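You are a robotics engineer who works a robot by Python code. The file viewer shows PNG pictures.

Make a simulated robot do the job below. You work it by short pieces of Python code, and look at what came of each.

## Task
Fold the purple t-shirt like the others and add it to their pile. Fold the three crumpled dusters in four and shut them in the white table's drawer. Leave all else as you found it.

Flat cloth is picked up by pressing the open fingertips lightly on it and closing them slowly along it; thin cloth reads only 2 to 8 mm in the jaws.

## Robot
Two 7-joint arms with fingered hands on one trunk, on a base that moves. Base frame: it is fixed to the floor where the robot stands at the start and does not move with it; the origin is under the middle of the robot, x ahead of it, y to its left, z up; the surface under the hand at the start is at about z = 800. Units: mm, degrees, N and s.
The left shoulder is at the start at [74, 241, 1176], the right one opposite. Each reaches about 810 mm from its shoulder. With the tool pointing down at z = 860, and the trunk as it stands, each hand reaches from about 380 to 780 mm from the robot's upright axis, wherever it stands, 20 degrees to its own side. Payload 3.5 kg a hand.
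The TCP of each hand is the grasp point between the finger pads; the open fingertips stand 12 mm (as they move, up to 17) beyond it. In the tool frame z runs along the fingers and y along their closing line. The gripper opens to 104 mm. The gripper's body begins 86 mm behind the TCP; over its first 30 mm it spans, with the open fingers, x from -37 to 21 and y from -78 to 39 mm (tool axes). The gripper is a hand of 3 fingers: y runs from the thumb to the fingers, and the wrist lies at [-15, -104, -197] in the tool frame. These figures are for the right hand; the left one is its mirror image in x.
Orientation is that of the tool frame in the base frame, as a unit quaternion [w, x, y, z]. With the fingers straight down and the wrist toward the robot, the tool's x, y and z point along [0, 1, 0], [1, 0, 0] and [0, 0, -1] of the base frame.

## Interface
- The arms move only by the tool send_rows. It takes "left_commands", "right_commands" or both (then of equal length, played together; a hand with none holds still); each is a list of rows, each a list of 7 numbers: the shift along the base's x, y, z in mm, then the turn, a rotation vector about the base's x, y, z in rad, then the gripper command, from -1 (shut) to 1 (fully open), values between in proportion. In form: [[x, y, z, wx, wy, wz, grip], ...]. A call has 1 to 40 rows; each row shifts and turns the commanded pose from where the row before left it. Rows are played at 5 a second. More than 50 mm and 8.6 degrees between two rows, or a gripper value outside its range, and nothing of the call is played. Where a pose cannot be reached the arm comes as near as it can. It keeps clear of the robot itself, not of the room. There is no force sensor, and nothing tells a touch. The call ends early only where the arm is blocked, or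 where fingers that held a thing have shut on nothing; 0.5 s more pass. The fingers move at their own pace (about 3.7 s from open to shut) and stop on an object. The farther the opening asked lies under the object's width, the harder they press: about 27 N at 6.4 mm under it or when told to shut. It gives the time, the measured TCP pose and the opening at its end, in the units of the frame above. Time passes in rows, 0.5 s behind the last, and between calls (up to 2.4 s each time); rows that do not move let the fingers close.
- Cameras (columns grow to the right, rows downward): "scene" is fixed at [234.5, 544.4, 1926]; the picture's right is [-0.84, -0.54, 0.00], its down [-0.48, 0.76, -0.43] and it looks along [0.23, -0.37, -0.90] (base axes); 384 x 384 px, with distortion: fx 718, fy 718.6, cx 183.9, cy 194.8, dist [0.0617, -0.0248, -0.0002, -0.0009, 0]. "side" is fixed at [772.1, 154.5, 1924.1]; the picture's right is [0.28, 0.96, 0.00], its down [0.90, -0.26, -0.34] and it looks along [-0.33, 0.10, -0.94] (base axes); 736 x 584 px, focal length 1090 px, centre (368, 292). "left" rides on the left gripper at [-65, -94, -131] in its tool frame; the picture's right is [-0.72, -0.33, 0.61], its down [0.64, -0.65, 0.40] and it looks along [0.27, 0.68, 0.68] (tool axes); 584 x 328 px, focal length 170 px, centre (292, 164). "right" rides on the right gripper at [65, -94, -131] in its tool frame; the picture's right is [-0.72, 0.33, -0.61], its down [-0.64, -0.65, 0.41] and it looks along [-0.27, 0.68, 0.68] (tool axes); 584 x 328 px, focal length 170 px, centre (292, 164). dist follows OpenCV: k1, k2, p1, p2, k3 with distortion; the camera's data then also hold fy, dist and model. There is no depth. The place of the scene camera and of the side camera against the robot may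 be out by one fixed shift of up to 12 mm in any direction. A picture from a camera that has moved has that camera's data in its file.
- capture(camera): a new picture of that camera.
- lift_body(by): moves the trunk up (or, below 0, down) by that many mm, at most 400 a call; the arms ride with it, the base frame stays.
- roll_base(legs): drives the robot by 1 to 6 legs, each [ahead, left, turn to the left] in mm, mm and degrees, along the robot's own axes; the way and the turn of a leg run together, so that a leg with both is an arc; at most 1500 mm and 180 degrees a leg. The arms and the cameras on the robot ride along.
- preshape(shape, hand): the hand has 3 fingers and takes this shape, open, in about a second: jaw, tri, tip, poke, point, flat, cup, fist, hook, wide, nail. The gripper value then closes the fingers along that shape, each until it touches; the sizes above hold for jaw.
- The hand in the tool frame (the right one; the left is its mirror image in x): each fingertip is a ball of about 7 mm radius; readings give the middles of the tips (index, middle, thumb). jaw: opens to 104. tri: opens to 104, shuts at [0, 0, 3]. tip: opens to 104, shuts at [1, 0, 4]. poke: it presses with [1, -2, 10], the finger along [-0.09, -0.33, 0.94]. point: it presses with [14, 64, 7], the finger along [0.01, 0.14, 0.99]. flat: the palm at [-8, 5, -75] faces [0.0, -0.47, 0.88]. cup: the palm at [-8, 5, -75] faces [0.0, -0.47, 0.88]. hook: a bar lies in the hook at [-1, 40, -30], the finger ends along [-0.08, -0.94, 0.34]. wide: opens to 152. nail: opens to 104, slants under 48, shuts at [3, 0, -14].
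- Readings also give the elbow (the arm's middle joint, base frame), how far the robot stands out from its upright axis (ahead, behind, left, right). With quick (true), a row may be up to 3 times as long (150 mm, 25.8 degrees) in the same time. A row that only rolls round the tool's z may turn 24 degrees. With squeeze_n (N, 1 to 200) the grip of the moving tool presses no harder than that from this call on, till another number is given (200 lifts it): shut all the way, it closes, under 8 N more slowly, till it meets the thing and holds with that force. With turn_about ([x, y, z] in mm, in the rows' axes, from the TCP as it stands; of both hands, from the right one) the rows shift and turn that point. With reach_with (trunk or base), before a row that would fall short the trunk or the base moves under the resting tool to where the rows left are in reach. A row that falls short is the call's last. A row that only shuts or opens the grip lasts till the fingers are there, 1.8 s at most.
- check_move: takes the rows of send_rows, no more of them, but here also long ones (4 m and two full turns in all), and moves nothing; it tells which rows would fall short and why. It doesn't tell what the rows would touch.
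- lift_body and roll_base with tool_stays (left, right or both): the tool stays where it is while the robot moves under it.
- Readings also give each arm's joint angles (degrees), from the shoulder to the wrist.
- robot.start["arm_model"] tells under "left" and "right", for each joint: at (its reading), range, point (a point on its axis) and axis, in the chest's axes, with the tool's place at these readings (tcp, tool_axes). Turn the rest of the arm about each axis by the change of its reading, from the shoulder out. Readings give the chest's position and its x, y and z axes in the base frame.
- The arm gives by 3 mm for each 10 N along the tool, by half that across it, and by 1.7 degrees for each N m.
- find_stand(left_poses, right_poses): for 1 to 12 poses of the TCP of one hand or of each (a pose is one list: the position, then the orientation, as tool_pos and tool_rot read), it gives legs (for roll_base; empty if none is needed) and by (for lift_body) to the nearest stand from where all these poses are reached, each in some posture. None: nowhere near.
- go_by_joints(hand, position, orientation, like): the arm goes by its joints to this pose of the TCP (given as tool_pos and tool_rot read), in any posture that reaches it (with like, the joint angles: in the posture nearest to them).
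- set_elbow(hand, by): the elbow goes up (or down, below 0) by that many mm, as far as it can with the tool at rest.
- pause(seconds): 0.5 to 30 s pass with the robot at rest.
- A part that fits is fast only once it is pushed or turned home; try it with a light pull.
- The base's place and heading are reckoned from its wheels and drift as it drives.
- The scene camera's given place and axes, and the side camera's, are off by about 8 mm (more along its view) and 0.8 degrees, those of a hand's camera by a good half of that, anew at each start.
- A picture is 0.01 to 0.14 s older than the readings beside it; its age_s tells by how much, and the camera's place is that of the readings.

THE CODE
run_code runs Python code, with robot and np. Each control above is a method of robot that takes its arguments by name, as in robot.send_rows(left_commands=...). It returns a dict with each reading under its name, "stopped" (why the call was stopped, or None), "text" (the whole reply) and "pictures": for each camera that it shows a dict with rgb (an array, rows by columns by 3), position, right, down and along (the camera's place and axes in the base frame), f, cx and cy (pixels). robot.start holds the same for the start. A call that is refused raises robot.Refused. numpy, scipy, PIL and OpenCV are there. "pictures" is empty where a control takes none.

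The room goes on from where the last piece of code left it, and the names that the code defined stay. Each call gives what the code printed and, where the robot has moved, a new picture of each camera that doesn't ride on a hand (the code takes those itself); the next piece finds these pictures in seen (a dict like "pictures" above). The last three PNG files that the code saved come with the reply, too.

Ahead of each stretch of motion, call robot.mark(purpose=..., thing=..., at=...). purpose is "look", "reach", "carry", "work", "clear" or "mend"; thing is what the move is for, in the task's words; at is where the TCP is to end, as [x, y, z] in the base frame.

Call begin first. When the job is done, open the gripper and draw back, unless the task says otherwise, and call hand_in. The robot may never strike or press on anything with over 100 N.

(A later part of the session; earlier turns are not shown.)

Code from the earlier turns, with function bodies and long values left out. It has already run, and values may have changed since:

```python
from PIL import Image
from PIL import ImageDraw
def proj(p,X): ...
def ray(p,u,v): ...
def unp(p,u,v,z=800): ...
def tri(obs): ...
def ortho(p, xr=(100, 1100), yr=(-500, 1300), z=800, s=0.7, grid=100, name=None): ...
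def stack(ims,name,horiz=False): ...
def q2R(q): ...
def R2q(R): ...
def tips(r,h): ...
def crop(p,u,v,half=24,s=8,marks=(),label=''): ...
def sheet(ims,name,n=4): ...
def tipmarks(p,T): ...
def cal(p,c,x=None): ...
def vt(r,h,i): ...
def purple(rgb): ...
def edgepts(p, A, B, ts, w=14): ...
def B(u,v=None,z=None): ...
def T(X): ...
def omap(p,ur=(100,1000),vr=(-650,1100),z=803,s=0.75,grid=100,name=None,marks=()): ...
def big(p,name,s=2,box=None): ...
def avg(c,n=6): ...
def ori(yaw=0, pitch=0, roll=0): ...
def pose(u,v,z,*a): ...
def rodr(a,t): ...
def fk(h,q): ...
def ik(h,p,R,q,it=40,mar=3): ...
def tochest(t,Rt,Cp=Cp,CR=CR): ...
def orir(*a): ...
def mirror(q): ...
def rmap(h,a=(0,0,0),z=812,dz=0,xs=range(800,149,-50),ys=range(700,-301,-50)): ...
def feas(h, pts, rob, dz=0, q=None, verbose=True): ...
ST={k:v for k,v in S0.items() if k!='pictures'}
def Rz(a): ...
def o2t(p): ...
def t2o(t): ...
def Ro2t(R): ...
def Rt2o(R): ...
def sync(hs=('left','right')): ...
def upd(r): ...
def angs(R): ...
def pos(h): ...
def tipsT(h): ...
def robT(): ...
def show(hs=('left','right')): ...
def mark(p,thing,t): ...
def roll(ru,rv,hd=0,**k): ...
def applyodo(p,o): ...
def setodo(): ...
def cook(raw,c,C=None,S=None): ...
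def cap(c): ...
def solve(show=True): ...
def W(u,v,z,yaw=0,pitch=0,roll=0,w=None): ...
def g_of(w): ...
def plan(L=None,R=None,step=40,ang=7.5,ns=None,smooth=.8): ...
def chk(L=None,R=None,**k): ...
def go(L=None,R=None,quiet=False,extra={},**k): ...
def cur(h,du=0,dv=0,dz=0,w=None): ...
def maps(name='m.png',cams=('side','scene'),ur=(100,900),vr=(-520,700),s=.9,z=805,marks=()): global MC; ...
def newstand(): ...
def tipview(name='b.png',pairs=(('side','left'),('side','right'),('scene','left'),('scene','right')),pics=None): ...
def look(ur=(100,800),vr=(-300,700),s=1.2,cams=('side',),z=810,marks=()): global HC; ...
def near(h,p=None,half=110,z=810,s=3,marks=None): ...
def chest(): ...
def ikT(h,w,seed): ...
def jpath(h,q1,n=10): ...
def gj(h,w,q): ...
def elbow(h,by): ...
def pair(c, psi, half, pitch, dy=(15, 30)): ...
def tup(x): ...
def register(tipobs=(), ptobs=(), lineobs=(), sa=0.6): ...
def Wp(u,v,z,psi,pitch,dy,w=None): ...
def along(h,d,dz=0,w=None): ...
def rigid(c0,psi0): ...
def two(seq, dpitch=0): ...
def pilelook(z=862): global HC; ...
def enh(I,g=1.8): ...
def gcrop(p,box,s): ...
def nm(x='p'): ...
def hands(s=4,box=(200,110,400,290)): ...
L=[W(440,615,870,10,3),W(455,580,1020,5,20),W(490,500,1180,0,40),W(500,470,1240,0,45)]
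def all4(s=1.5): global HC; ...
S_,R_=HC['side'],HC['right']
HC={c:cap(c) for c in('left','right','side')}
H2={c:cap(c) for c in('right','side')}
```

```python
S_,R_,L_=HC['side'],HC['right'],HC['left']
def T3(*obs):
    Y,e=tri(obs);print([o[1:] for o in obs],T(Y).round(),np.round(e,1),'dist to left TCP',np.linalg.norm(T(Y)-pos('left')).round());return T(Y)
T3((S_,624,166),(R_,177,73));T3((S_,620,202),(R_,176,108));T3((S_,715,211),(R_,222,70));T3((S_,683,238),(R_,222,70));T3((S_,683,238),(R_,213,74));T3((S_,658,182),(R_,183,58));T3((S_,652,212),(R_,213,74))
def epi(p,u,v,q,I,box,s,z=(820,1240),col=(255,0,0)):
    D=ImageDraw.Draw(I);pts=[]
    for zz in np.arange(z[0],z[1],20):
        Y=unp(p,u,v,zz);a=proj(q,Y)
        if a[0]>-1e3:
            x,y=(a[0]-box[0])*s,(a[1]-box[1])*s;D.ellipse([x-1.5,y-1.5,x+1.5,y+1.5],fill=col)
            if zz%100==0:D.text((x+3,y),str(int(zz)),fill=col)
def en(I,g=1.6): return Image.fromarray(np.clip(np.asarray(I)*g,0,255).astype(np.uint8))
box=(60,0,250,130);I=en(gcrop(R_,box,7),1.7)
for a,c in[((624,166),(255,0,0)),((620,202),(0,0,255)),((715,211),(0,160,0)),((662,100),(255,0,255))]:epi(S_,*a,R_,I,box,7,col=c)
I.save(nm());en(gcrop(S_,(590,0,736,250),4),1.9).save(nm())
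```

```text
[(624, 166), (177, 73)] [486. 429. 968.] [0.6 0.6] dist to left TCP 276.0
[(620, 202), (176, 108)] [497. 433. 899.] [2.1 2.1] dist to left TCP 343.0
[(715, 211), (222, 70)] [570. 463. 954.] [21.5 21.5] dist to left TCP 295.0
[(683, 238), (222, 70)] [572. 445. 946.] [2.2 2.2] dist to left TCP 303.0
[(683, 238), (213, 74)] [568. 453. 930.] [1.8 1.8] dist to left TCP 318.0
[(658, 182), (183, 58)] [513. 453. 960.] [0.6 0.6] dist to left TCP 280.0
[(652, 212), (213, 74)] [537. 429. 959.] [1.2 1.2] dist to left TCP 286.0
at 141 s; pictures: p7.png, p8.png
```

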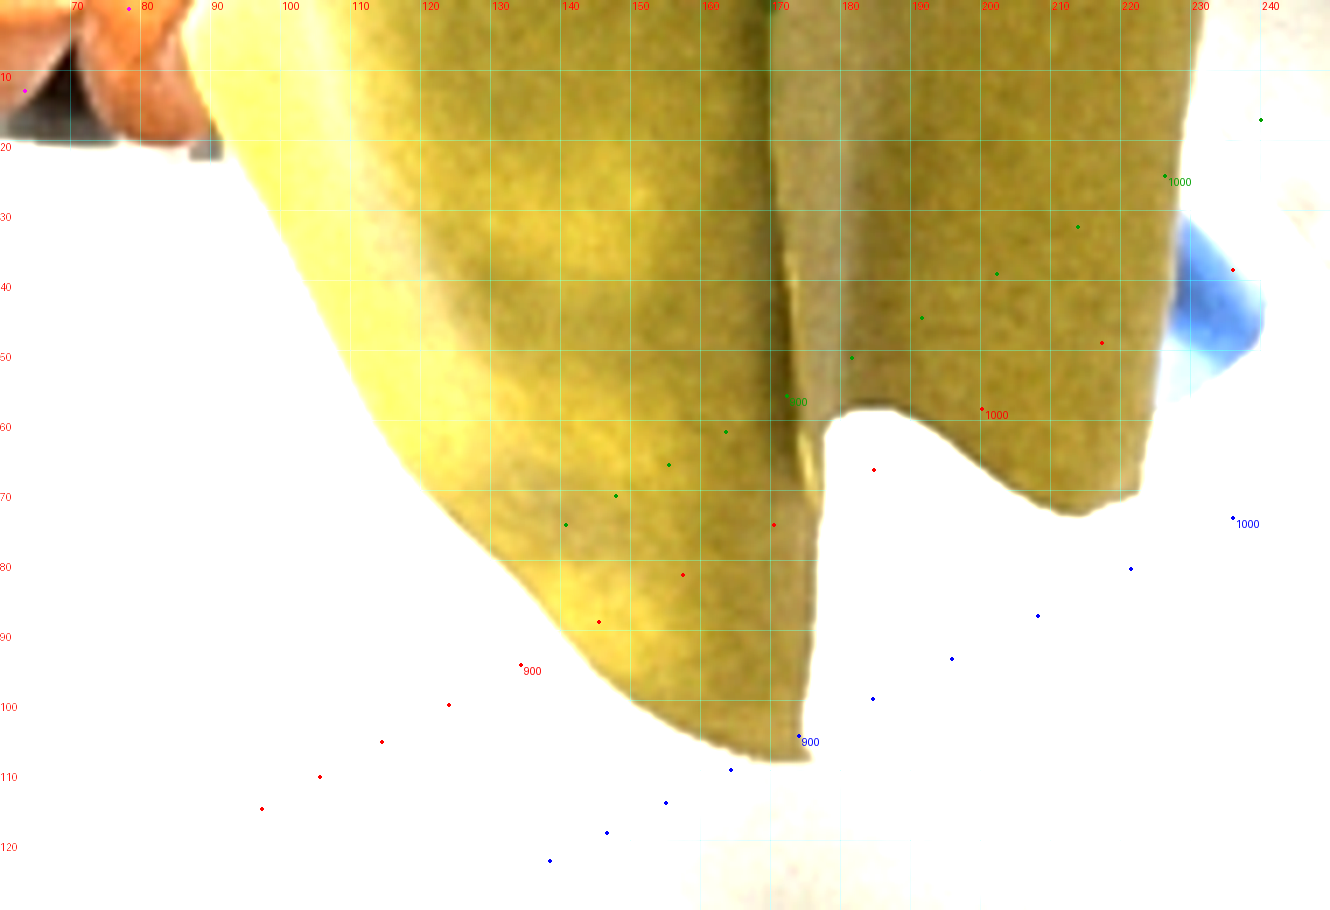

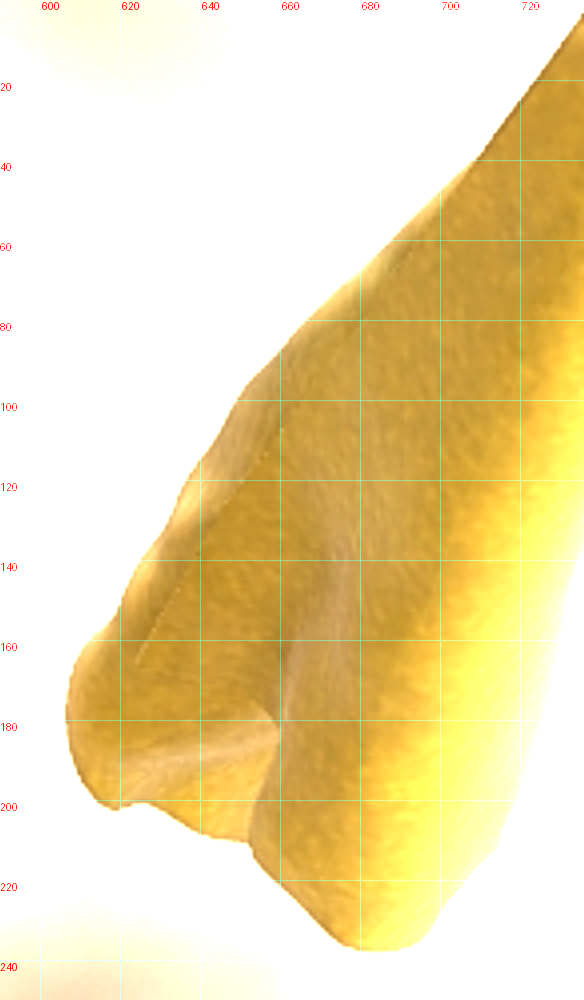

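```python
def Wz(u,v,z,zd,yd,w=None):
    zd=np.array(zd,float);zd/=np.linalg.norm(zd);yd=np.array(yd,float);yd-=zd*(yd@zd);yd/=np.linalg.norm(yd)
    return dict(p=np.array([u,v,z],float),R=np.array([np.cross(yd,zd),yd,zd]).T,w=w)
L=[Wz(480,440,1240,(0.25,-0.8,-0.55),(1,0.1,0.2))]
print(angs(L[0]['R']))
if chk(L,None,ang=6):
    mark('work','yellow duster',(480,440,1240))
    r=go(L,None,ang=6)
    upd(robot.pause(seconds=1.5))
def hang(sb=(500,0,736,300),rb=(30,0,290,160)):
    global HC,S_,R_,L_
    HC={c:cap(c) for c in('left','right','side','scene')};S_,R_,L_=HC['side'],HC['right'],HC['left']
    stack([en(gcrop(S_,sb,3),1.35),en(gcrop(R_,rb,4),1.3)],nm(),True);stack([big(L_,None,1.5),big(R_,None,1.5)],nm('a'))
hang()
```

```text
[ -9.92624551  22.53235356 -53.56061694]
11 rows: every row is in reach
t 143.7 stopped None rob [-8.220e+01  4.287e+02  4.000e-01] chest z 1179.8
  left [ 480.   439.  1240.3] [ -9.5  22.3 -53.7] w 0.0 err [-0.  -1.   0.3] tipz [1243.4 1229.3 1236.5] q [ 73  12 -26 112  38 -85  77]
at 146 s; pictures: scene, side, p9.png, a10.png
```

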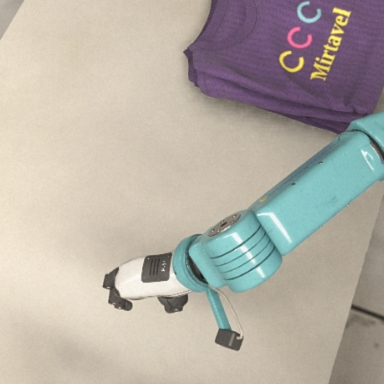

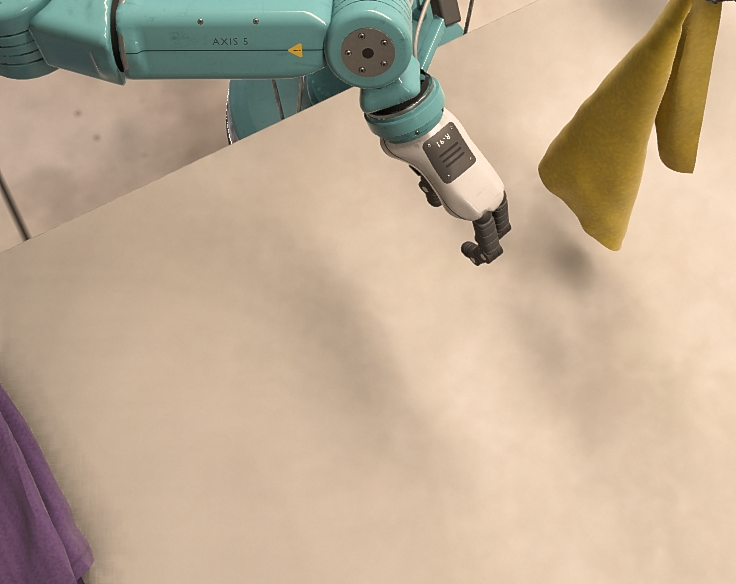

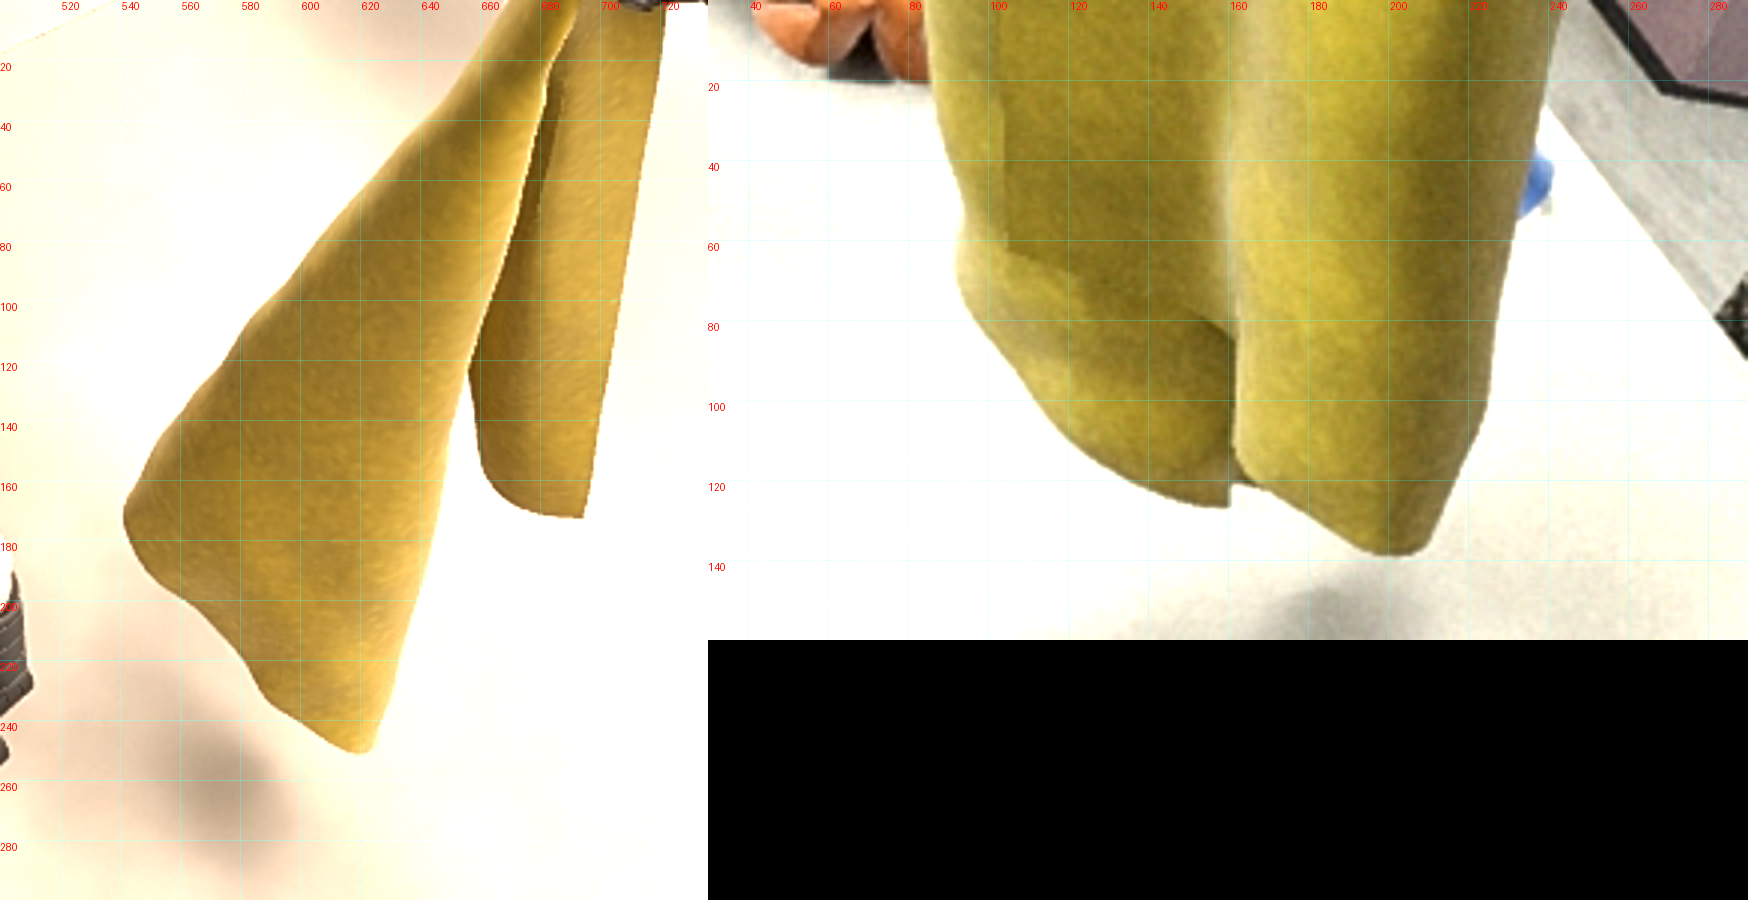

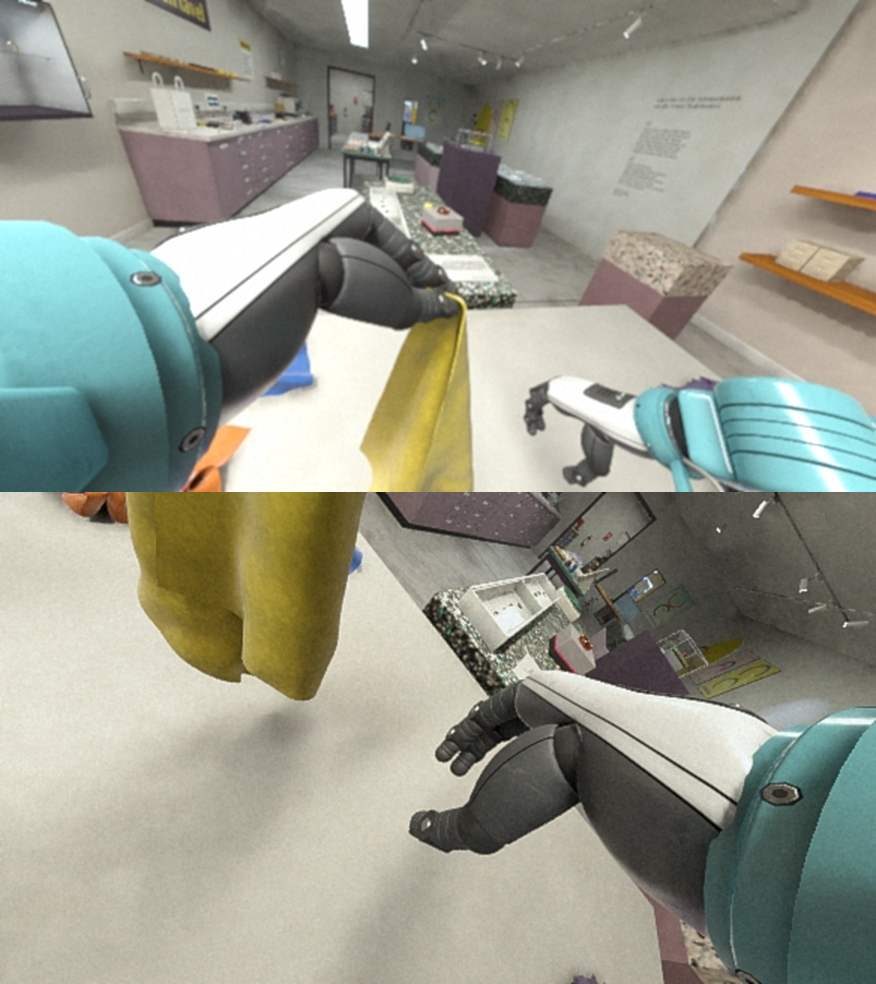

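```python
def onsphere(p,u,v,c,rad):
    o=T(p['position']);d=T(ray(p,u,v));b=d@(c-o);q=b*b-((c-o)@(c-o)-rad**2)
    return [(o+d*(b+s*np.sqrt(q))).round() for s in(-1,1)] if q>0 else None
print('C1',onsphere(R_,104,63,pos('left'),276));print('C2',onsphere(S_,694,172,pos('left'),276))
T3((S_,694,172),(L_,240,297));T3((S_,620,251),(R_,203,139));T3((S_,588,233),(R_,160,126));T3((S_,541,172),(R_,92,70))
stack([en(gcrop(L_,(220,180,340,328),6),1.2),en(gcrop(R_,(70,0,170,130),7),1.6)],nm(),True)
```

```text
C1 [array([ 325.,  212., 1215.]), array([433., 445., 968.])]
C2 [array([ 638.,  268., 1387.]), array([524., 483., 971.])]
[(694, 172), (240, 297)] [524. 486. 969.] [1.7 1.7] dist to left TCP 279.0
[(620, 251), (203, 139)] [531. 410. 847.] [15.9 15.9] dist to left TCP 397.0
[(588, 233), (160, 126)] [489. 428. 837.] [15.2 15.2] dist to left TCP 403.0
[(541, 172), (92, 70)] [431. 385. 980.] [38.3 38.3] dist to left TCP 270.0
at 146 s; pictures: p11.png
```

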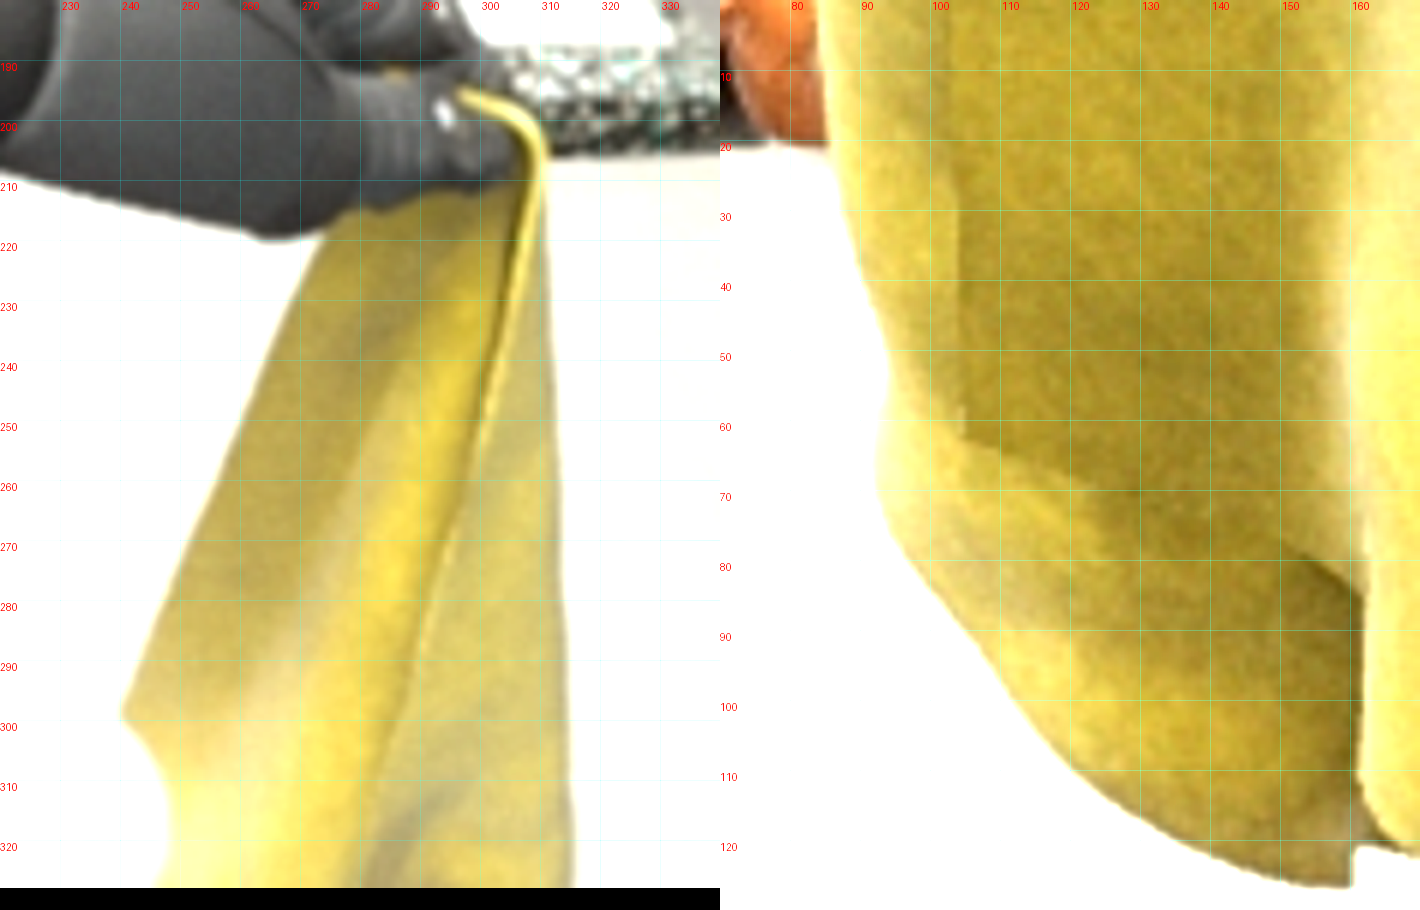

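```python
L=[Wz(500,470,1222,(0.28,-0.1,-0.95),(1,0,0.2)),Wz(500,490,1215,(0.25,0.66,-0.7),(1,-0.1,0.2))]
if chk(L,None,ang=6.5):
    mark('work','yellow duster',(500,490,1215))
    r=go(L,None,ang=6.5)
    upd(robot.pause(seconds=1.5))
    hang()
```

```text
16 rows: every row is in reach
t 150.7 stopped None rob [-8.220e+01  4.287e+02  4.000e-01] chest z 1179.3
  left [ 499.2  489.6 1214.8] [ 4.9 17.9 42.5] w 0.0 err [-0.8 -0.4 -0.2] tipz [1208.7 1219.7 1211.3] q [ 125    1  -93   78   52 -107   46]
at 152 s; pictures: scene, side, p12.png, a13.png
```

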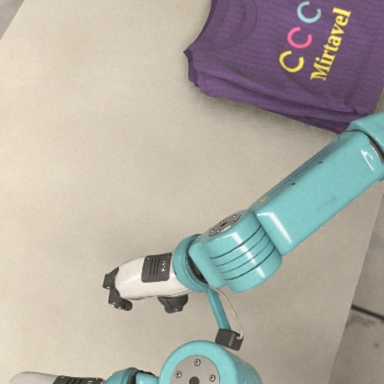

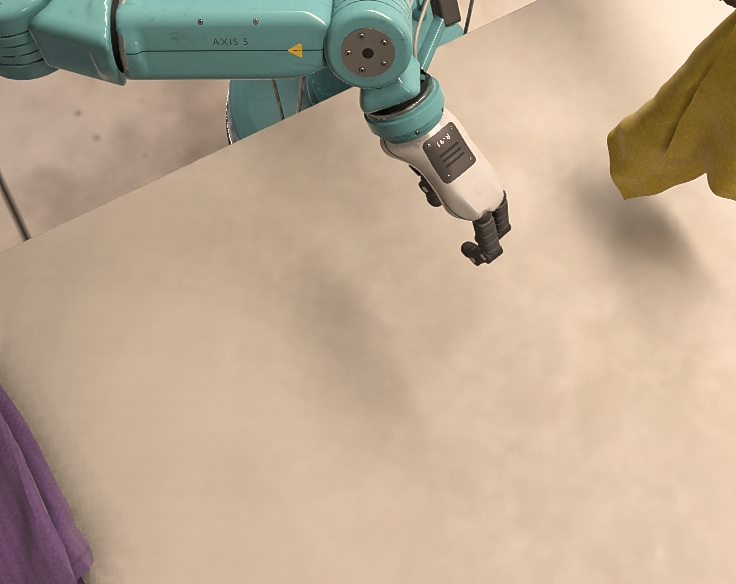

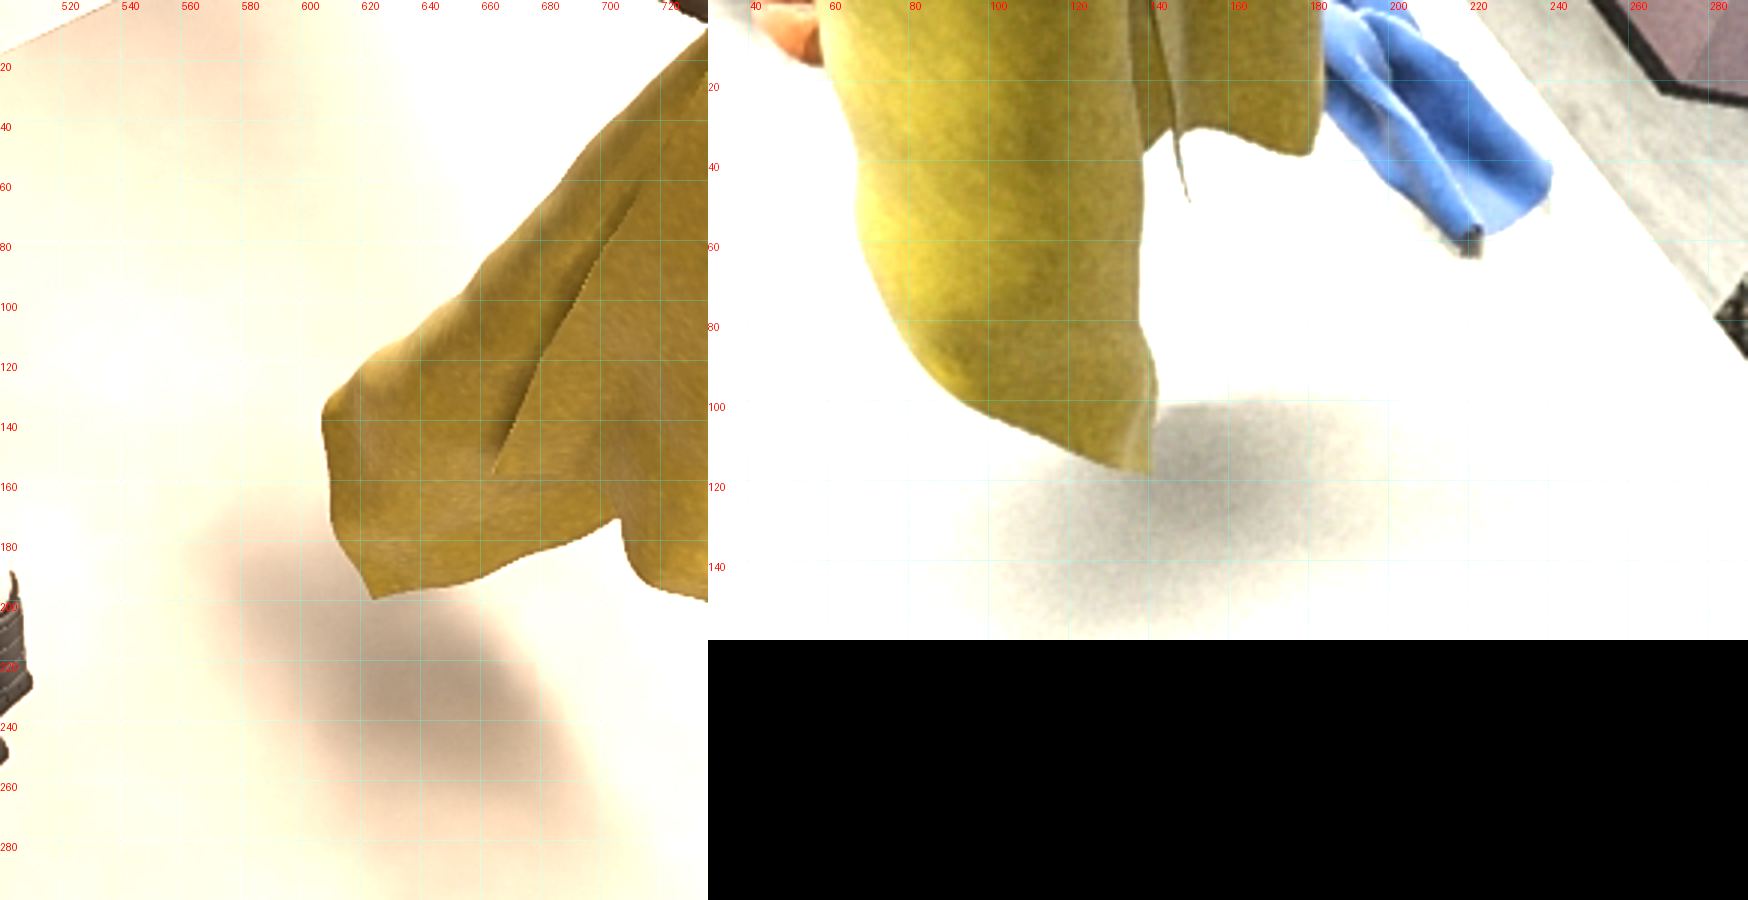

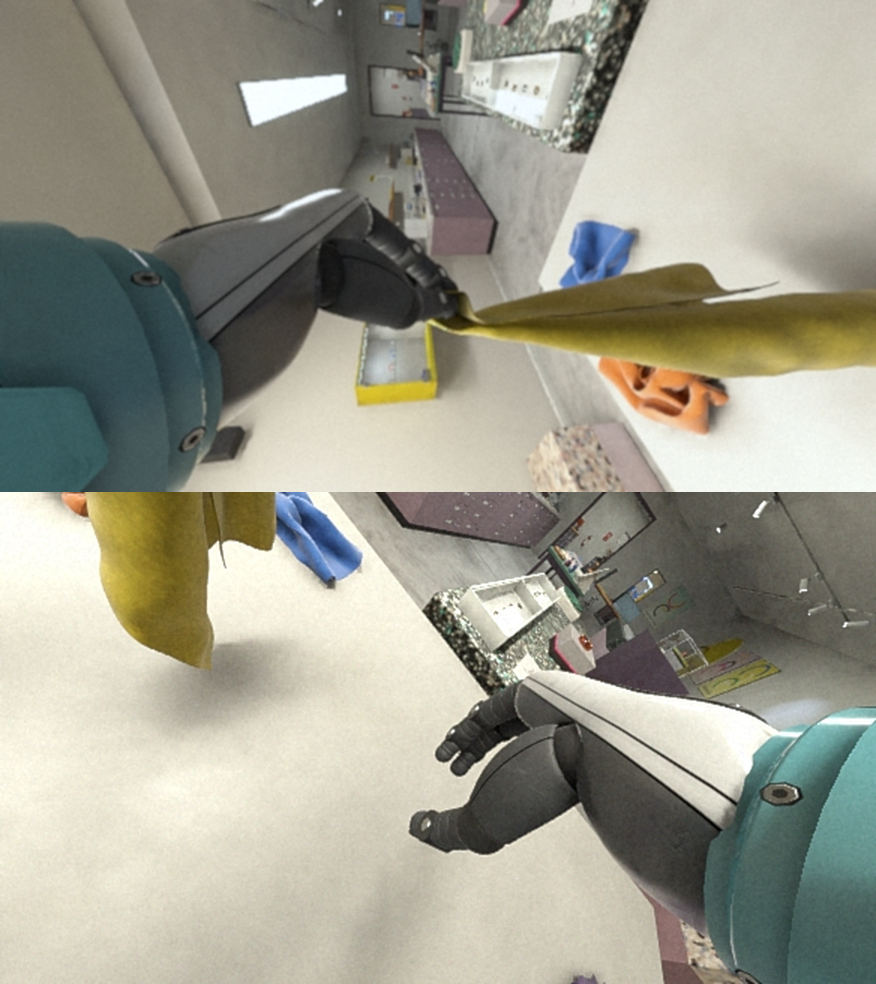

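```python
HC={c:cap(c) for c in('left','right','side')};S_,R_,L_=HC['side'],HC['right'],HC['left']
stack([en(gcrop(L_,(440,150,584,270),6),1.2),en(gcrop(R_,(110,0,200,130),6),1.4),en(gcrop(S_,(640,110,736,210),5),1.5)],nm(),True)
C1=T3((S_,664,157),(R_,150,50),(L_,519,188))
T3((S_,706,172),(R_,139,38));T3((S_,624,199),(R_,141,118))
print('cams',T(L_['position']).round(),T(R_['position']).round())
for z in(940,960):
  print(z,'flap',[T(unp(S_,u,v,z)).round()[:2] for u,v in[(664,157),(685,158),(700,158)]],'sheet side silh L',[T(unp(L_,u,v,z)).round()[:2] for u,v in[(500,197),(540,195),(580,194),(540,248)]],'R',[T(unp(R_,u,v,z)).round()[:2] for u,v in[(138,40),(138,60),(137,80),(67,45)]])
```

```text
[(664, 157), (150, 50), (519, 188)] [490. 475. 950.] [2.2 0.8 2.9] dist to left TCP 265.0
[(706, 172), (139, 38)] [513. 525. 918.] [2.9 2.9] dist to left TCP 300.0
[(624, 199), (141, 118)] [477. 469. 833.] [0.4 0.4] dist to left TCP 383.0
cams [ 373.  358. 1244.] [ 362.  291. 1132.]
940 flap [array([487., 482.]), array([498., 500.]), array([505., 513.])] sheet side silh L [array([498., 498.]), array([476., 472.]), array([459., 453.]), array([442., 521.])] R [array([495., 501.]), array([477., 473.]), array([460., 448.]), array([431., 493.])]
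960 flap [array([494., 472.]), array([504., 490.]), array([511., 503.])] sheet side silh L [array([490., 488.]), array([469., 464.]), array([453., 447.]), array([437., 510.])] R [array([481., 479.]), array([465., 454.]), array([450., 431.]), array([424., 472.])]
at 152 s; pictures: p14.png
```

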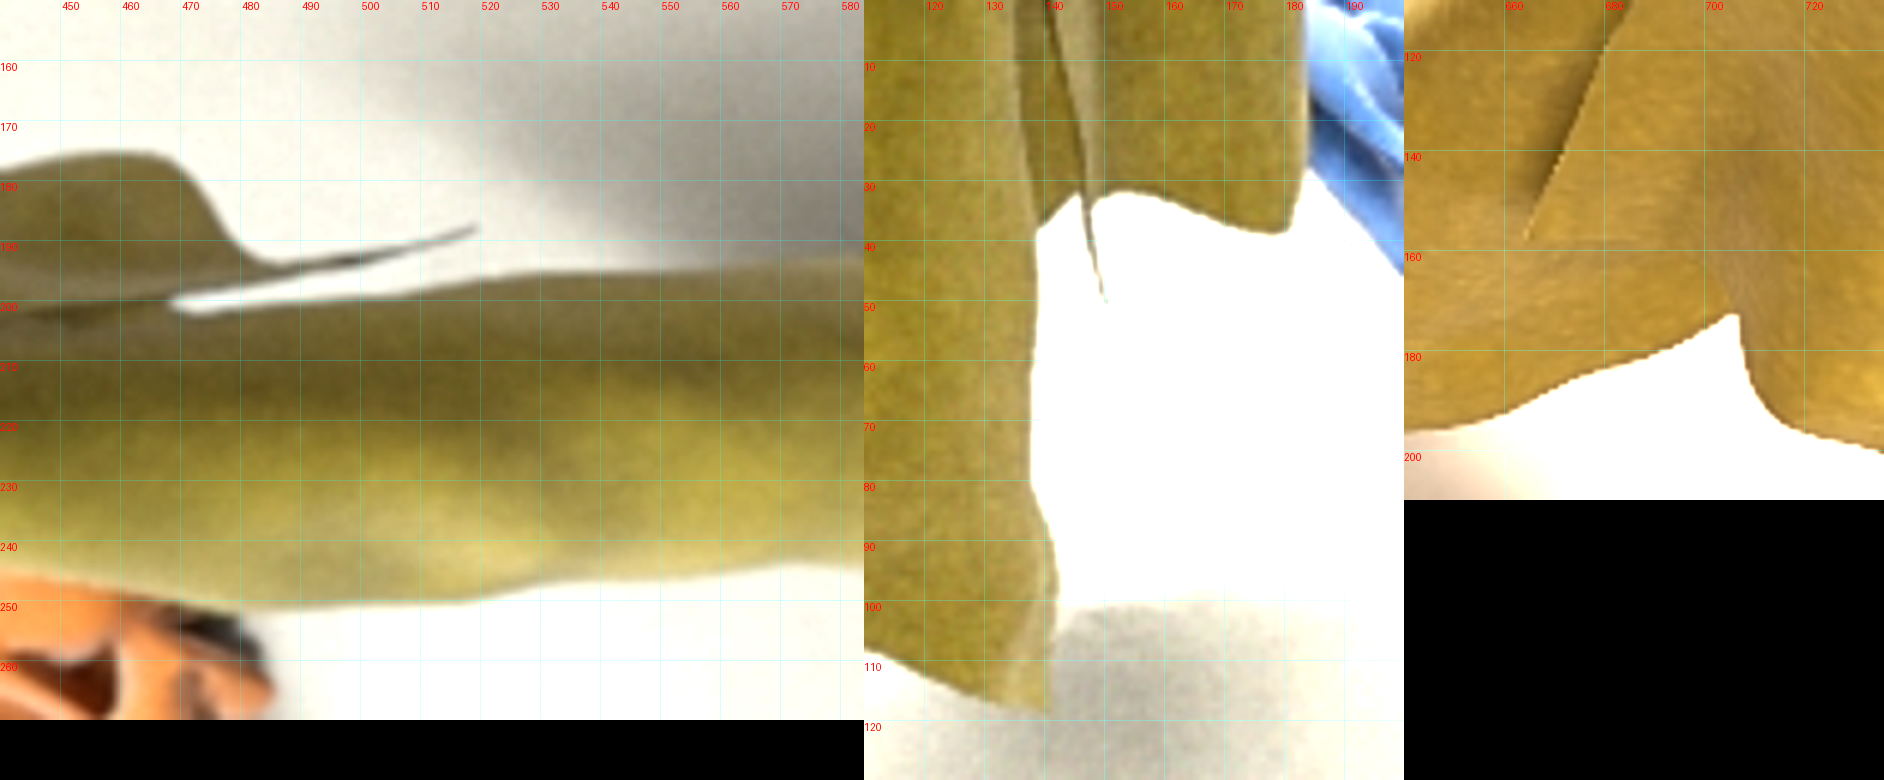

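```python
zd=(0,0.9,-0.42);yd=(1,0,0)
inw=np.array([.55,.83,0]);nn=np.array([-.83,.55,0])
G=np.array([513.4,488.7,961])
pre=G-50*inw-8*nn
R=[Wz(485,340,985,(0,.6,-.8),yd,w=30),Wz(*pre,zd,yd,w=30)]
if chk(None,R+[Wz(*G,zd,yd)],step=[35,25,10]):
    mark('reach','yellow duster',G)
    r=go(None,R,step=[35,22])
    HC={c:cap(c) for c in('left','right','side')};S_,R_,L_=HC['side'],HC['right'],HC['left']
    stack([en(gcrop(L_,(420,100,584,270),5),1.2),en(gcrop(R_,(180,100,380,280),4),1.3)],nm(),True)
    print(tipsT('right').round(),proj(R_,B(490,475,948)),proj(L_,B(490,475,948)))
```

```text
17 rows: every row is in reach
t 154.9 stopped None rob [-8.220e+01  4.287e+02  4.000e-01] chest z 1179.6
  right [492.8 443.6 961.7] [ 0.4  0.3 65.1] w 31.7 err [0.2 0.8 0.7] tipz [965.5 950.1 959.8] q [ 66  36 -73  98  43 -21  96]
[[515. 449. 965.]
 [515. 442. 950.]
 [470. 447. 960.]] [272.15835161 205.41513426] [516.79657006 188.90942362]
at 155 s; pictures: scene, side, p15.png
```

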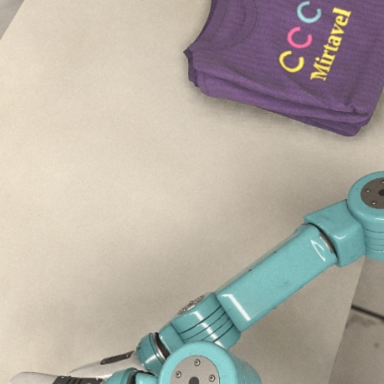

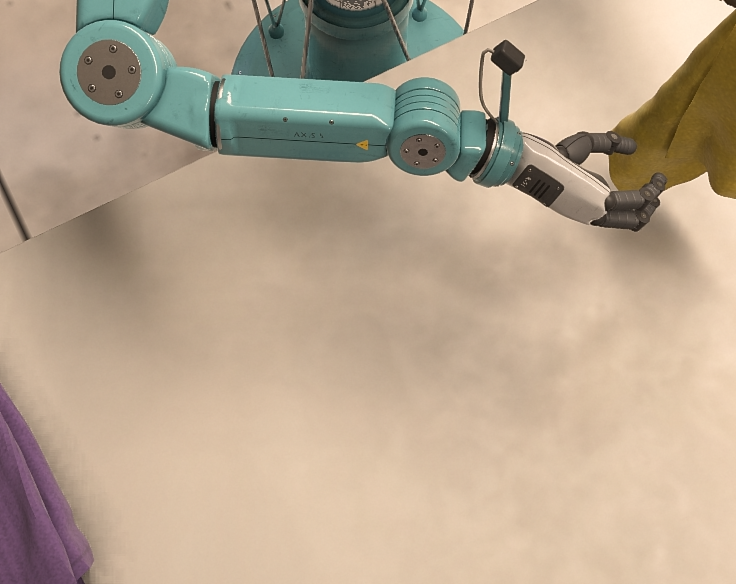

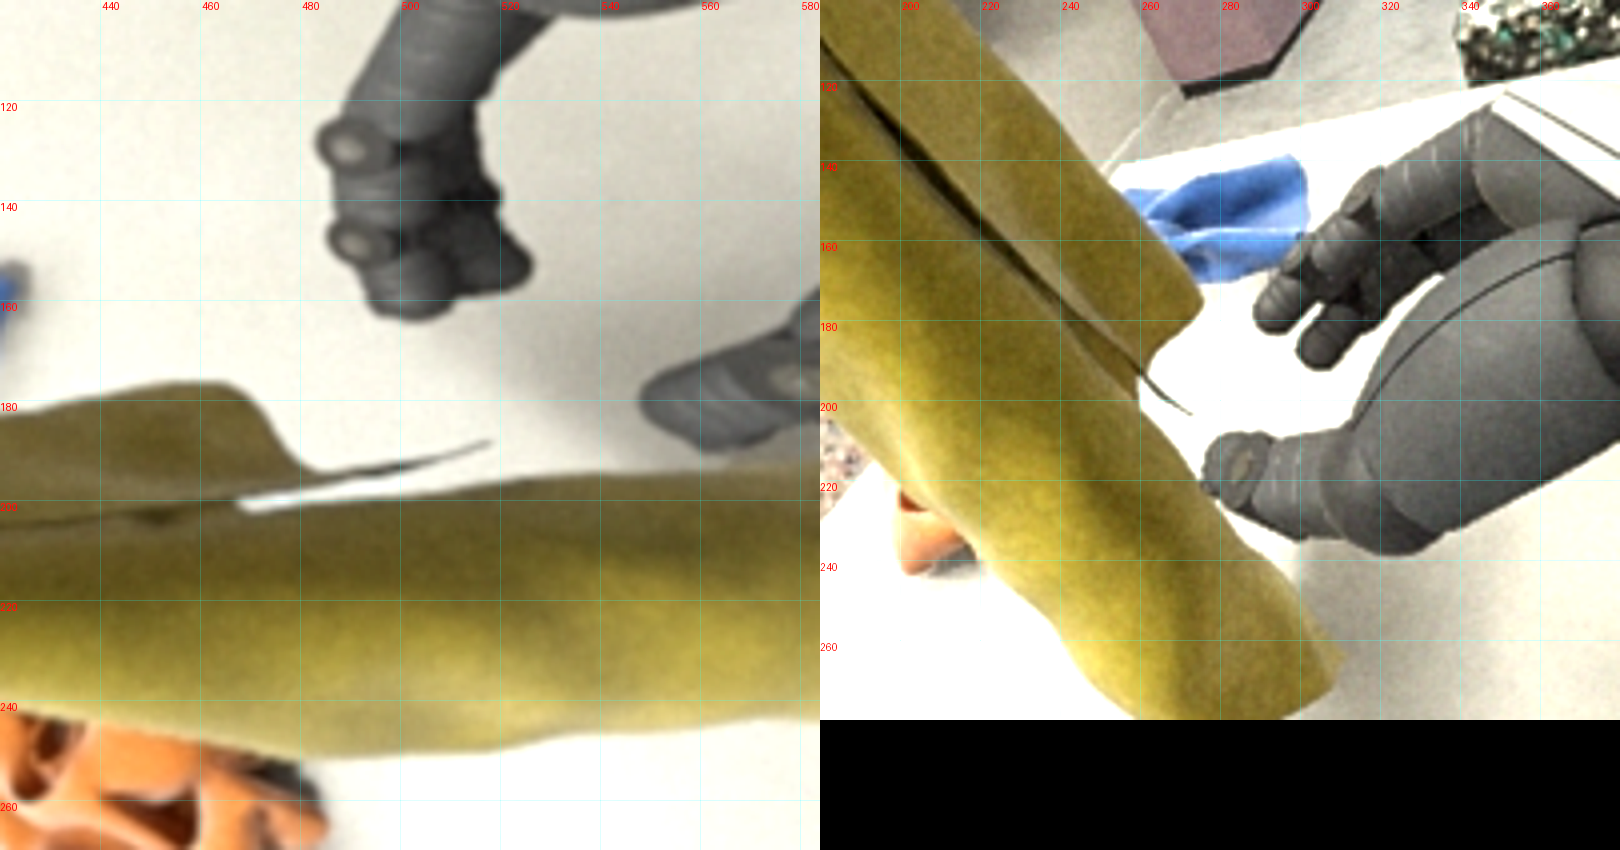

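```python
C1=np.array([491,475,949.]);up=np.array([0,0,1.]);off=np.array([22.5,-3,1.5])
R=[Wz(*(C1-15*inw+10*nn-5*up+off),zd,yd),Wz(*(C1+11*inw+11*nn+1*up+off),zd,yd),Wz(*(C1+16*inw+10*nn+12*up+off),zd,yd)]
r=go(None,R,step=[9,7,6])
def two_cams(lb=(420,100,584,270),rb=(180,100,380,280)):
    global HC,S_,R_,L_
    HC={c:cap(c) for c in('left','right','side')};S_,R_,L_=HC['side'],HC['right'],HC['left']
    stack([en(gcrop(L_,lb,800/(lb[2]-lb[0])),1.2),en(gcrop(R_,rb,800/(rb[2]-rb[0])),1.3)],nm(),True)
two_cams()
```

```text
t 157.5 stopped None rob [-8.220e+01  4.287e+02  4.000e-01] chest z 1179.4
  right [514.7 491.8 962.8] [ 0.5  0.3 64.9] w 31.7 err [0.7 1.1 0.3] tipz [966.6 951.2 960.9] q [ 68  26 -74  89  42 -22  97]
at 158 s; pictures: scene, side, p16.png
```

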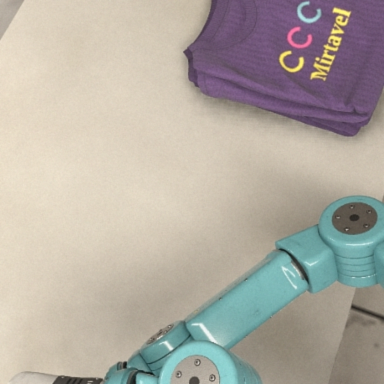

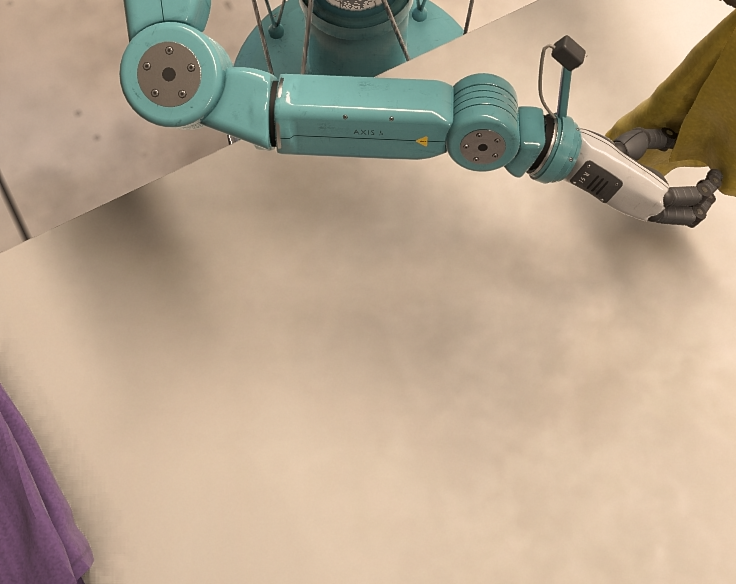

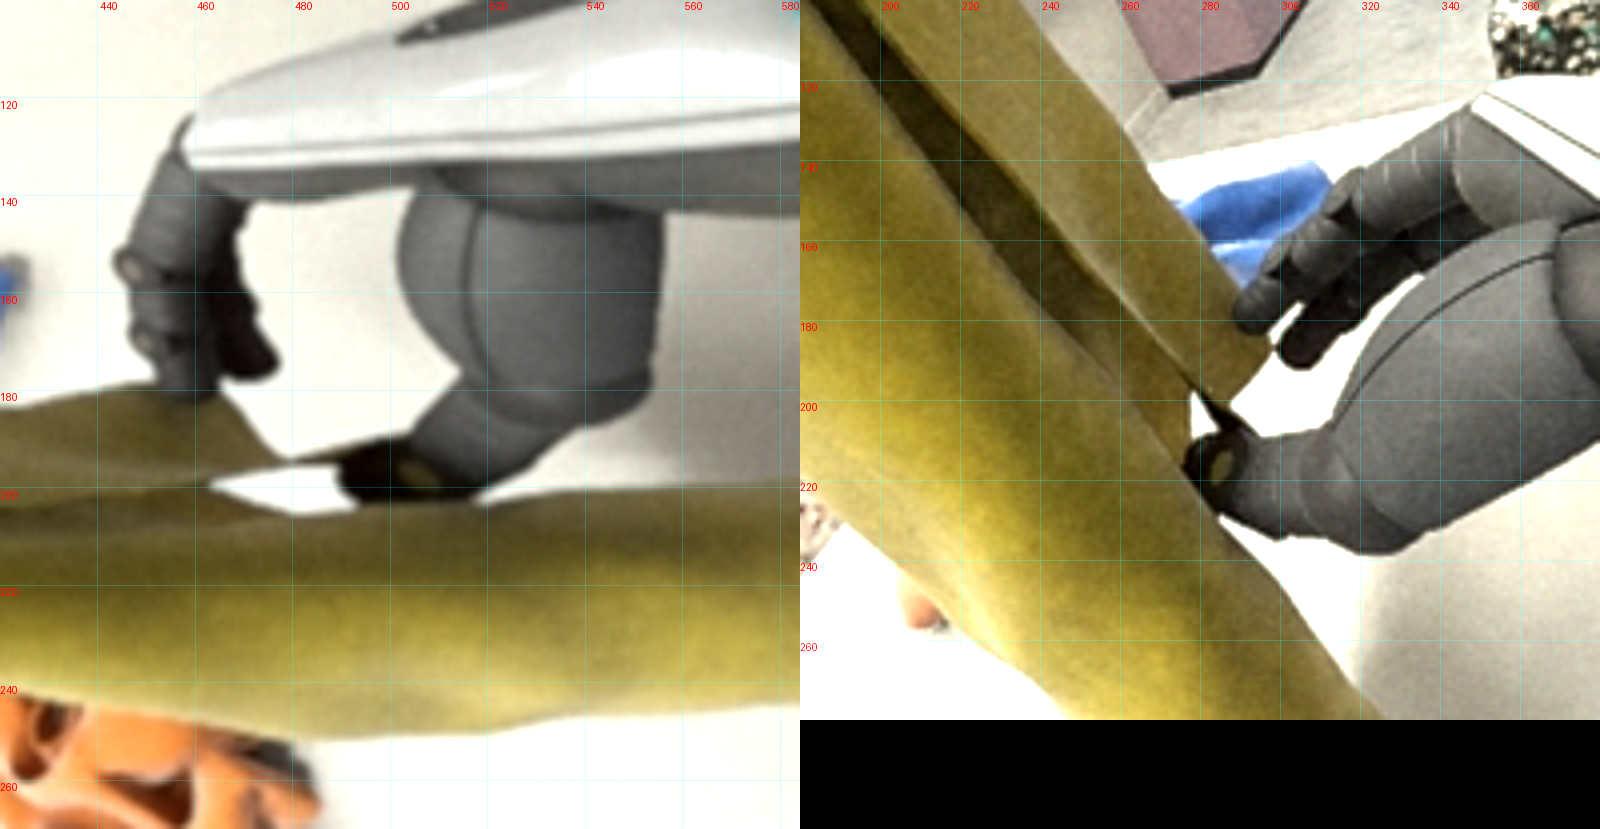

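```python
r=go(None,[cur('right',-13,1,0,0)]*2,ns=[7,2],smooth=0)
two_cams();print(ST['right_fingertips'])
```

```text
t 160.3 stopped None rob [-8.220e+01  4.287e+02  4.000e-01] chest z 1179.4
  right [501.8 492.2 962.5] [ 0.5  0.3 64.9] w 2.9 err [0.8 0.4 0. ] tipz [967.6 952.1 963.6] q [ 66  27 -72  92  38 -25  98]
[[7.1, 7.8, 3.2], [-11.0, 3.2, 1.0], [1.0, -1.3, -0.5]]
at 161 s; pictures: scene, side, p17.png
```

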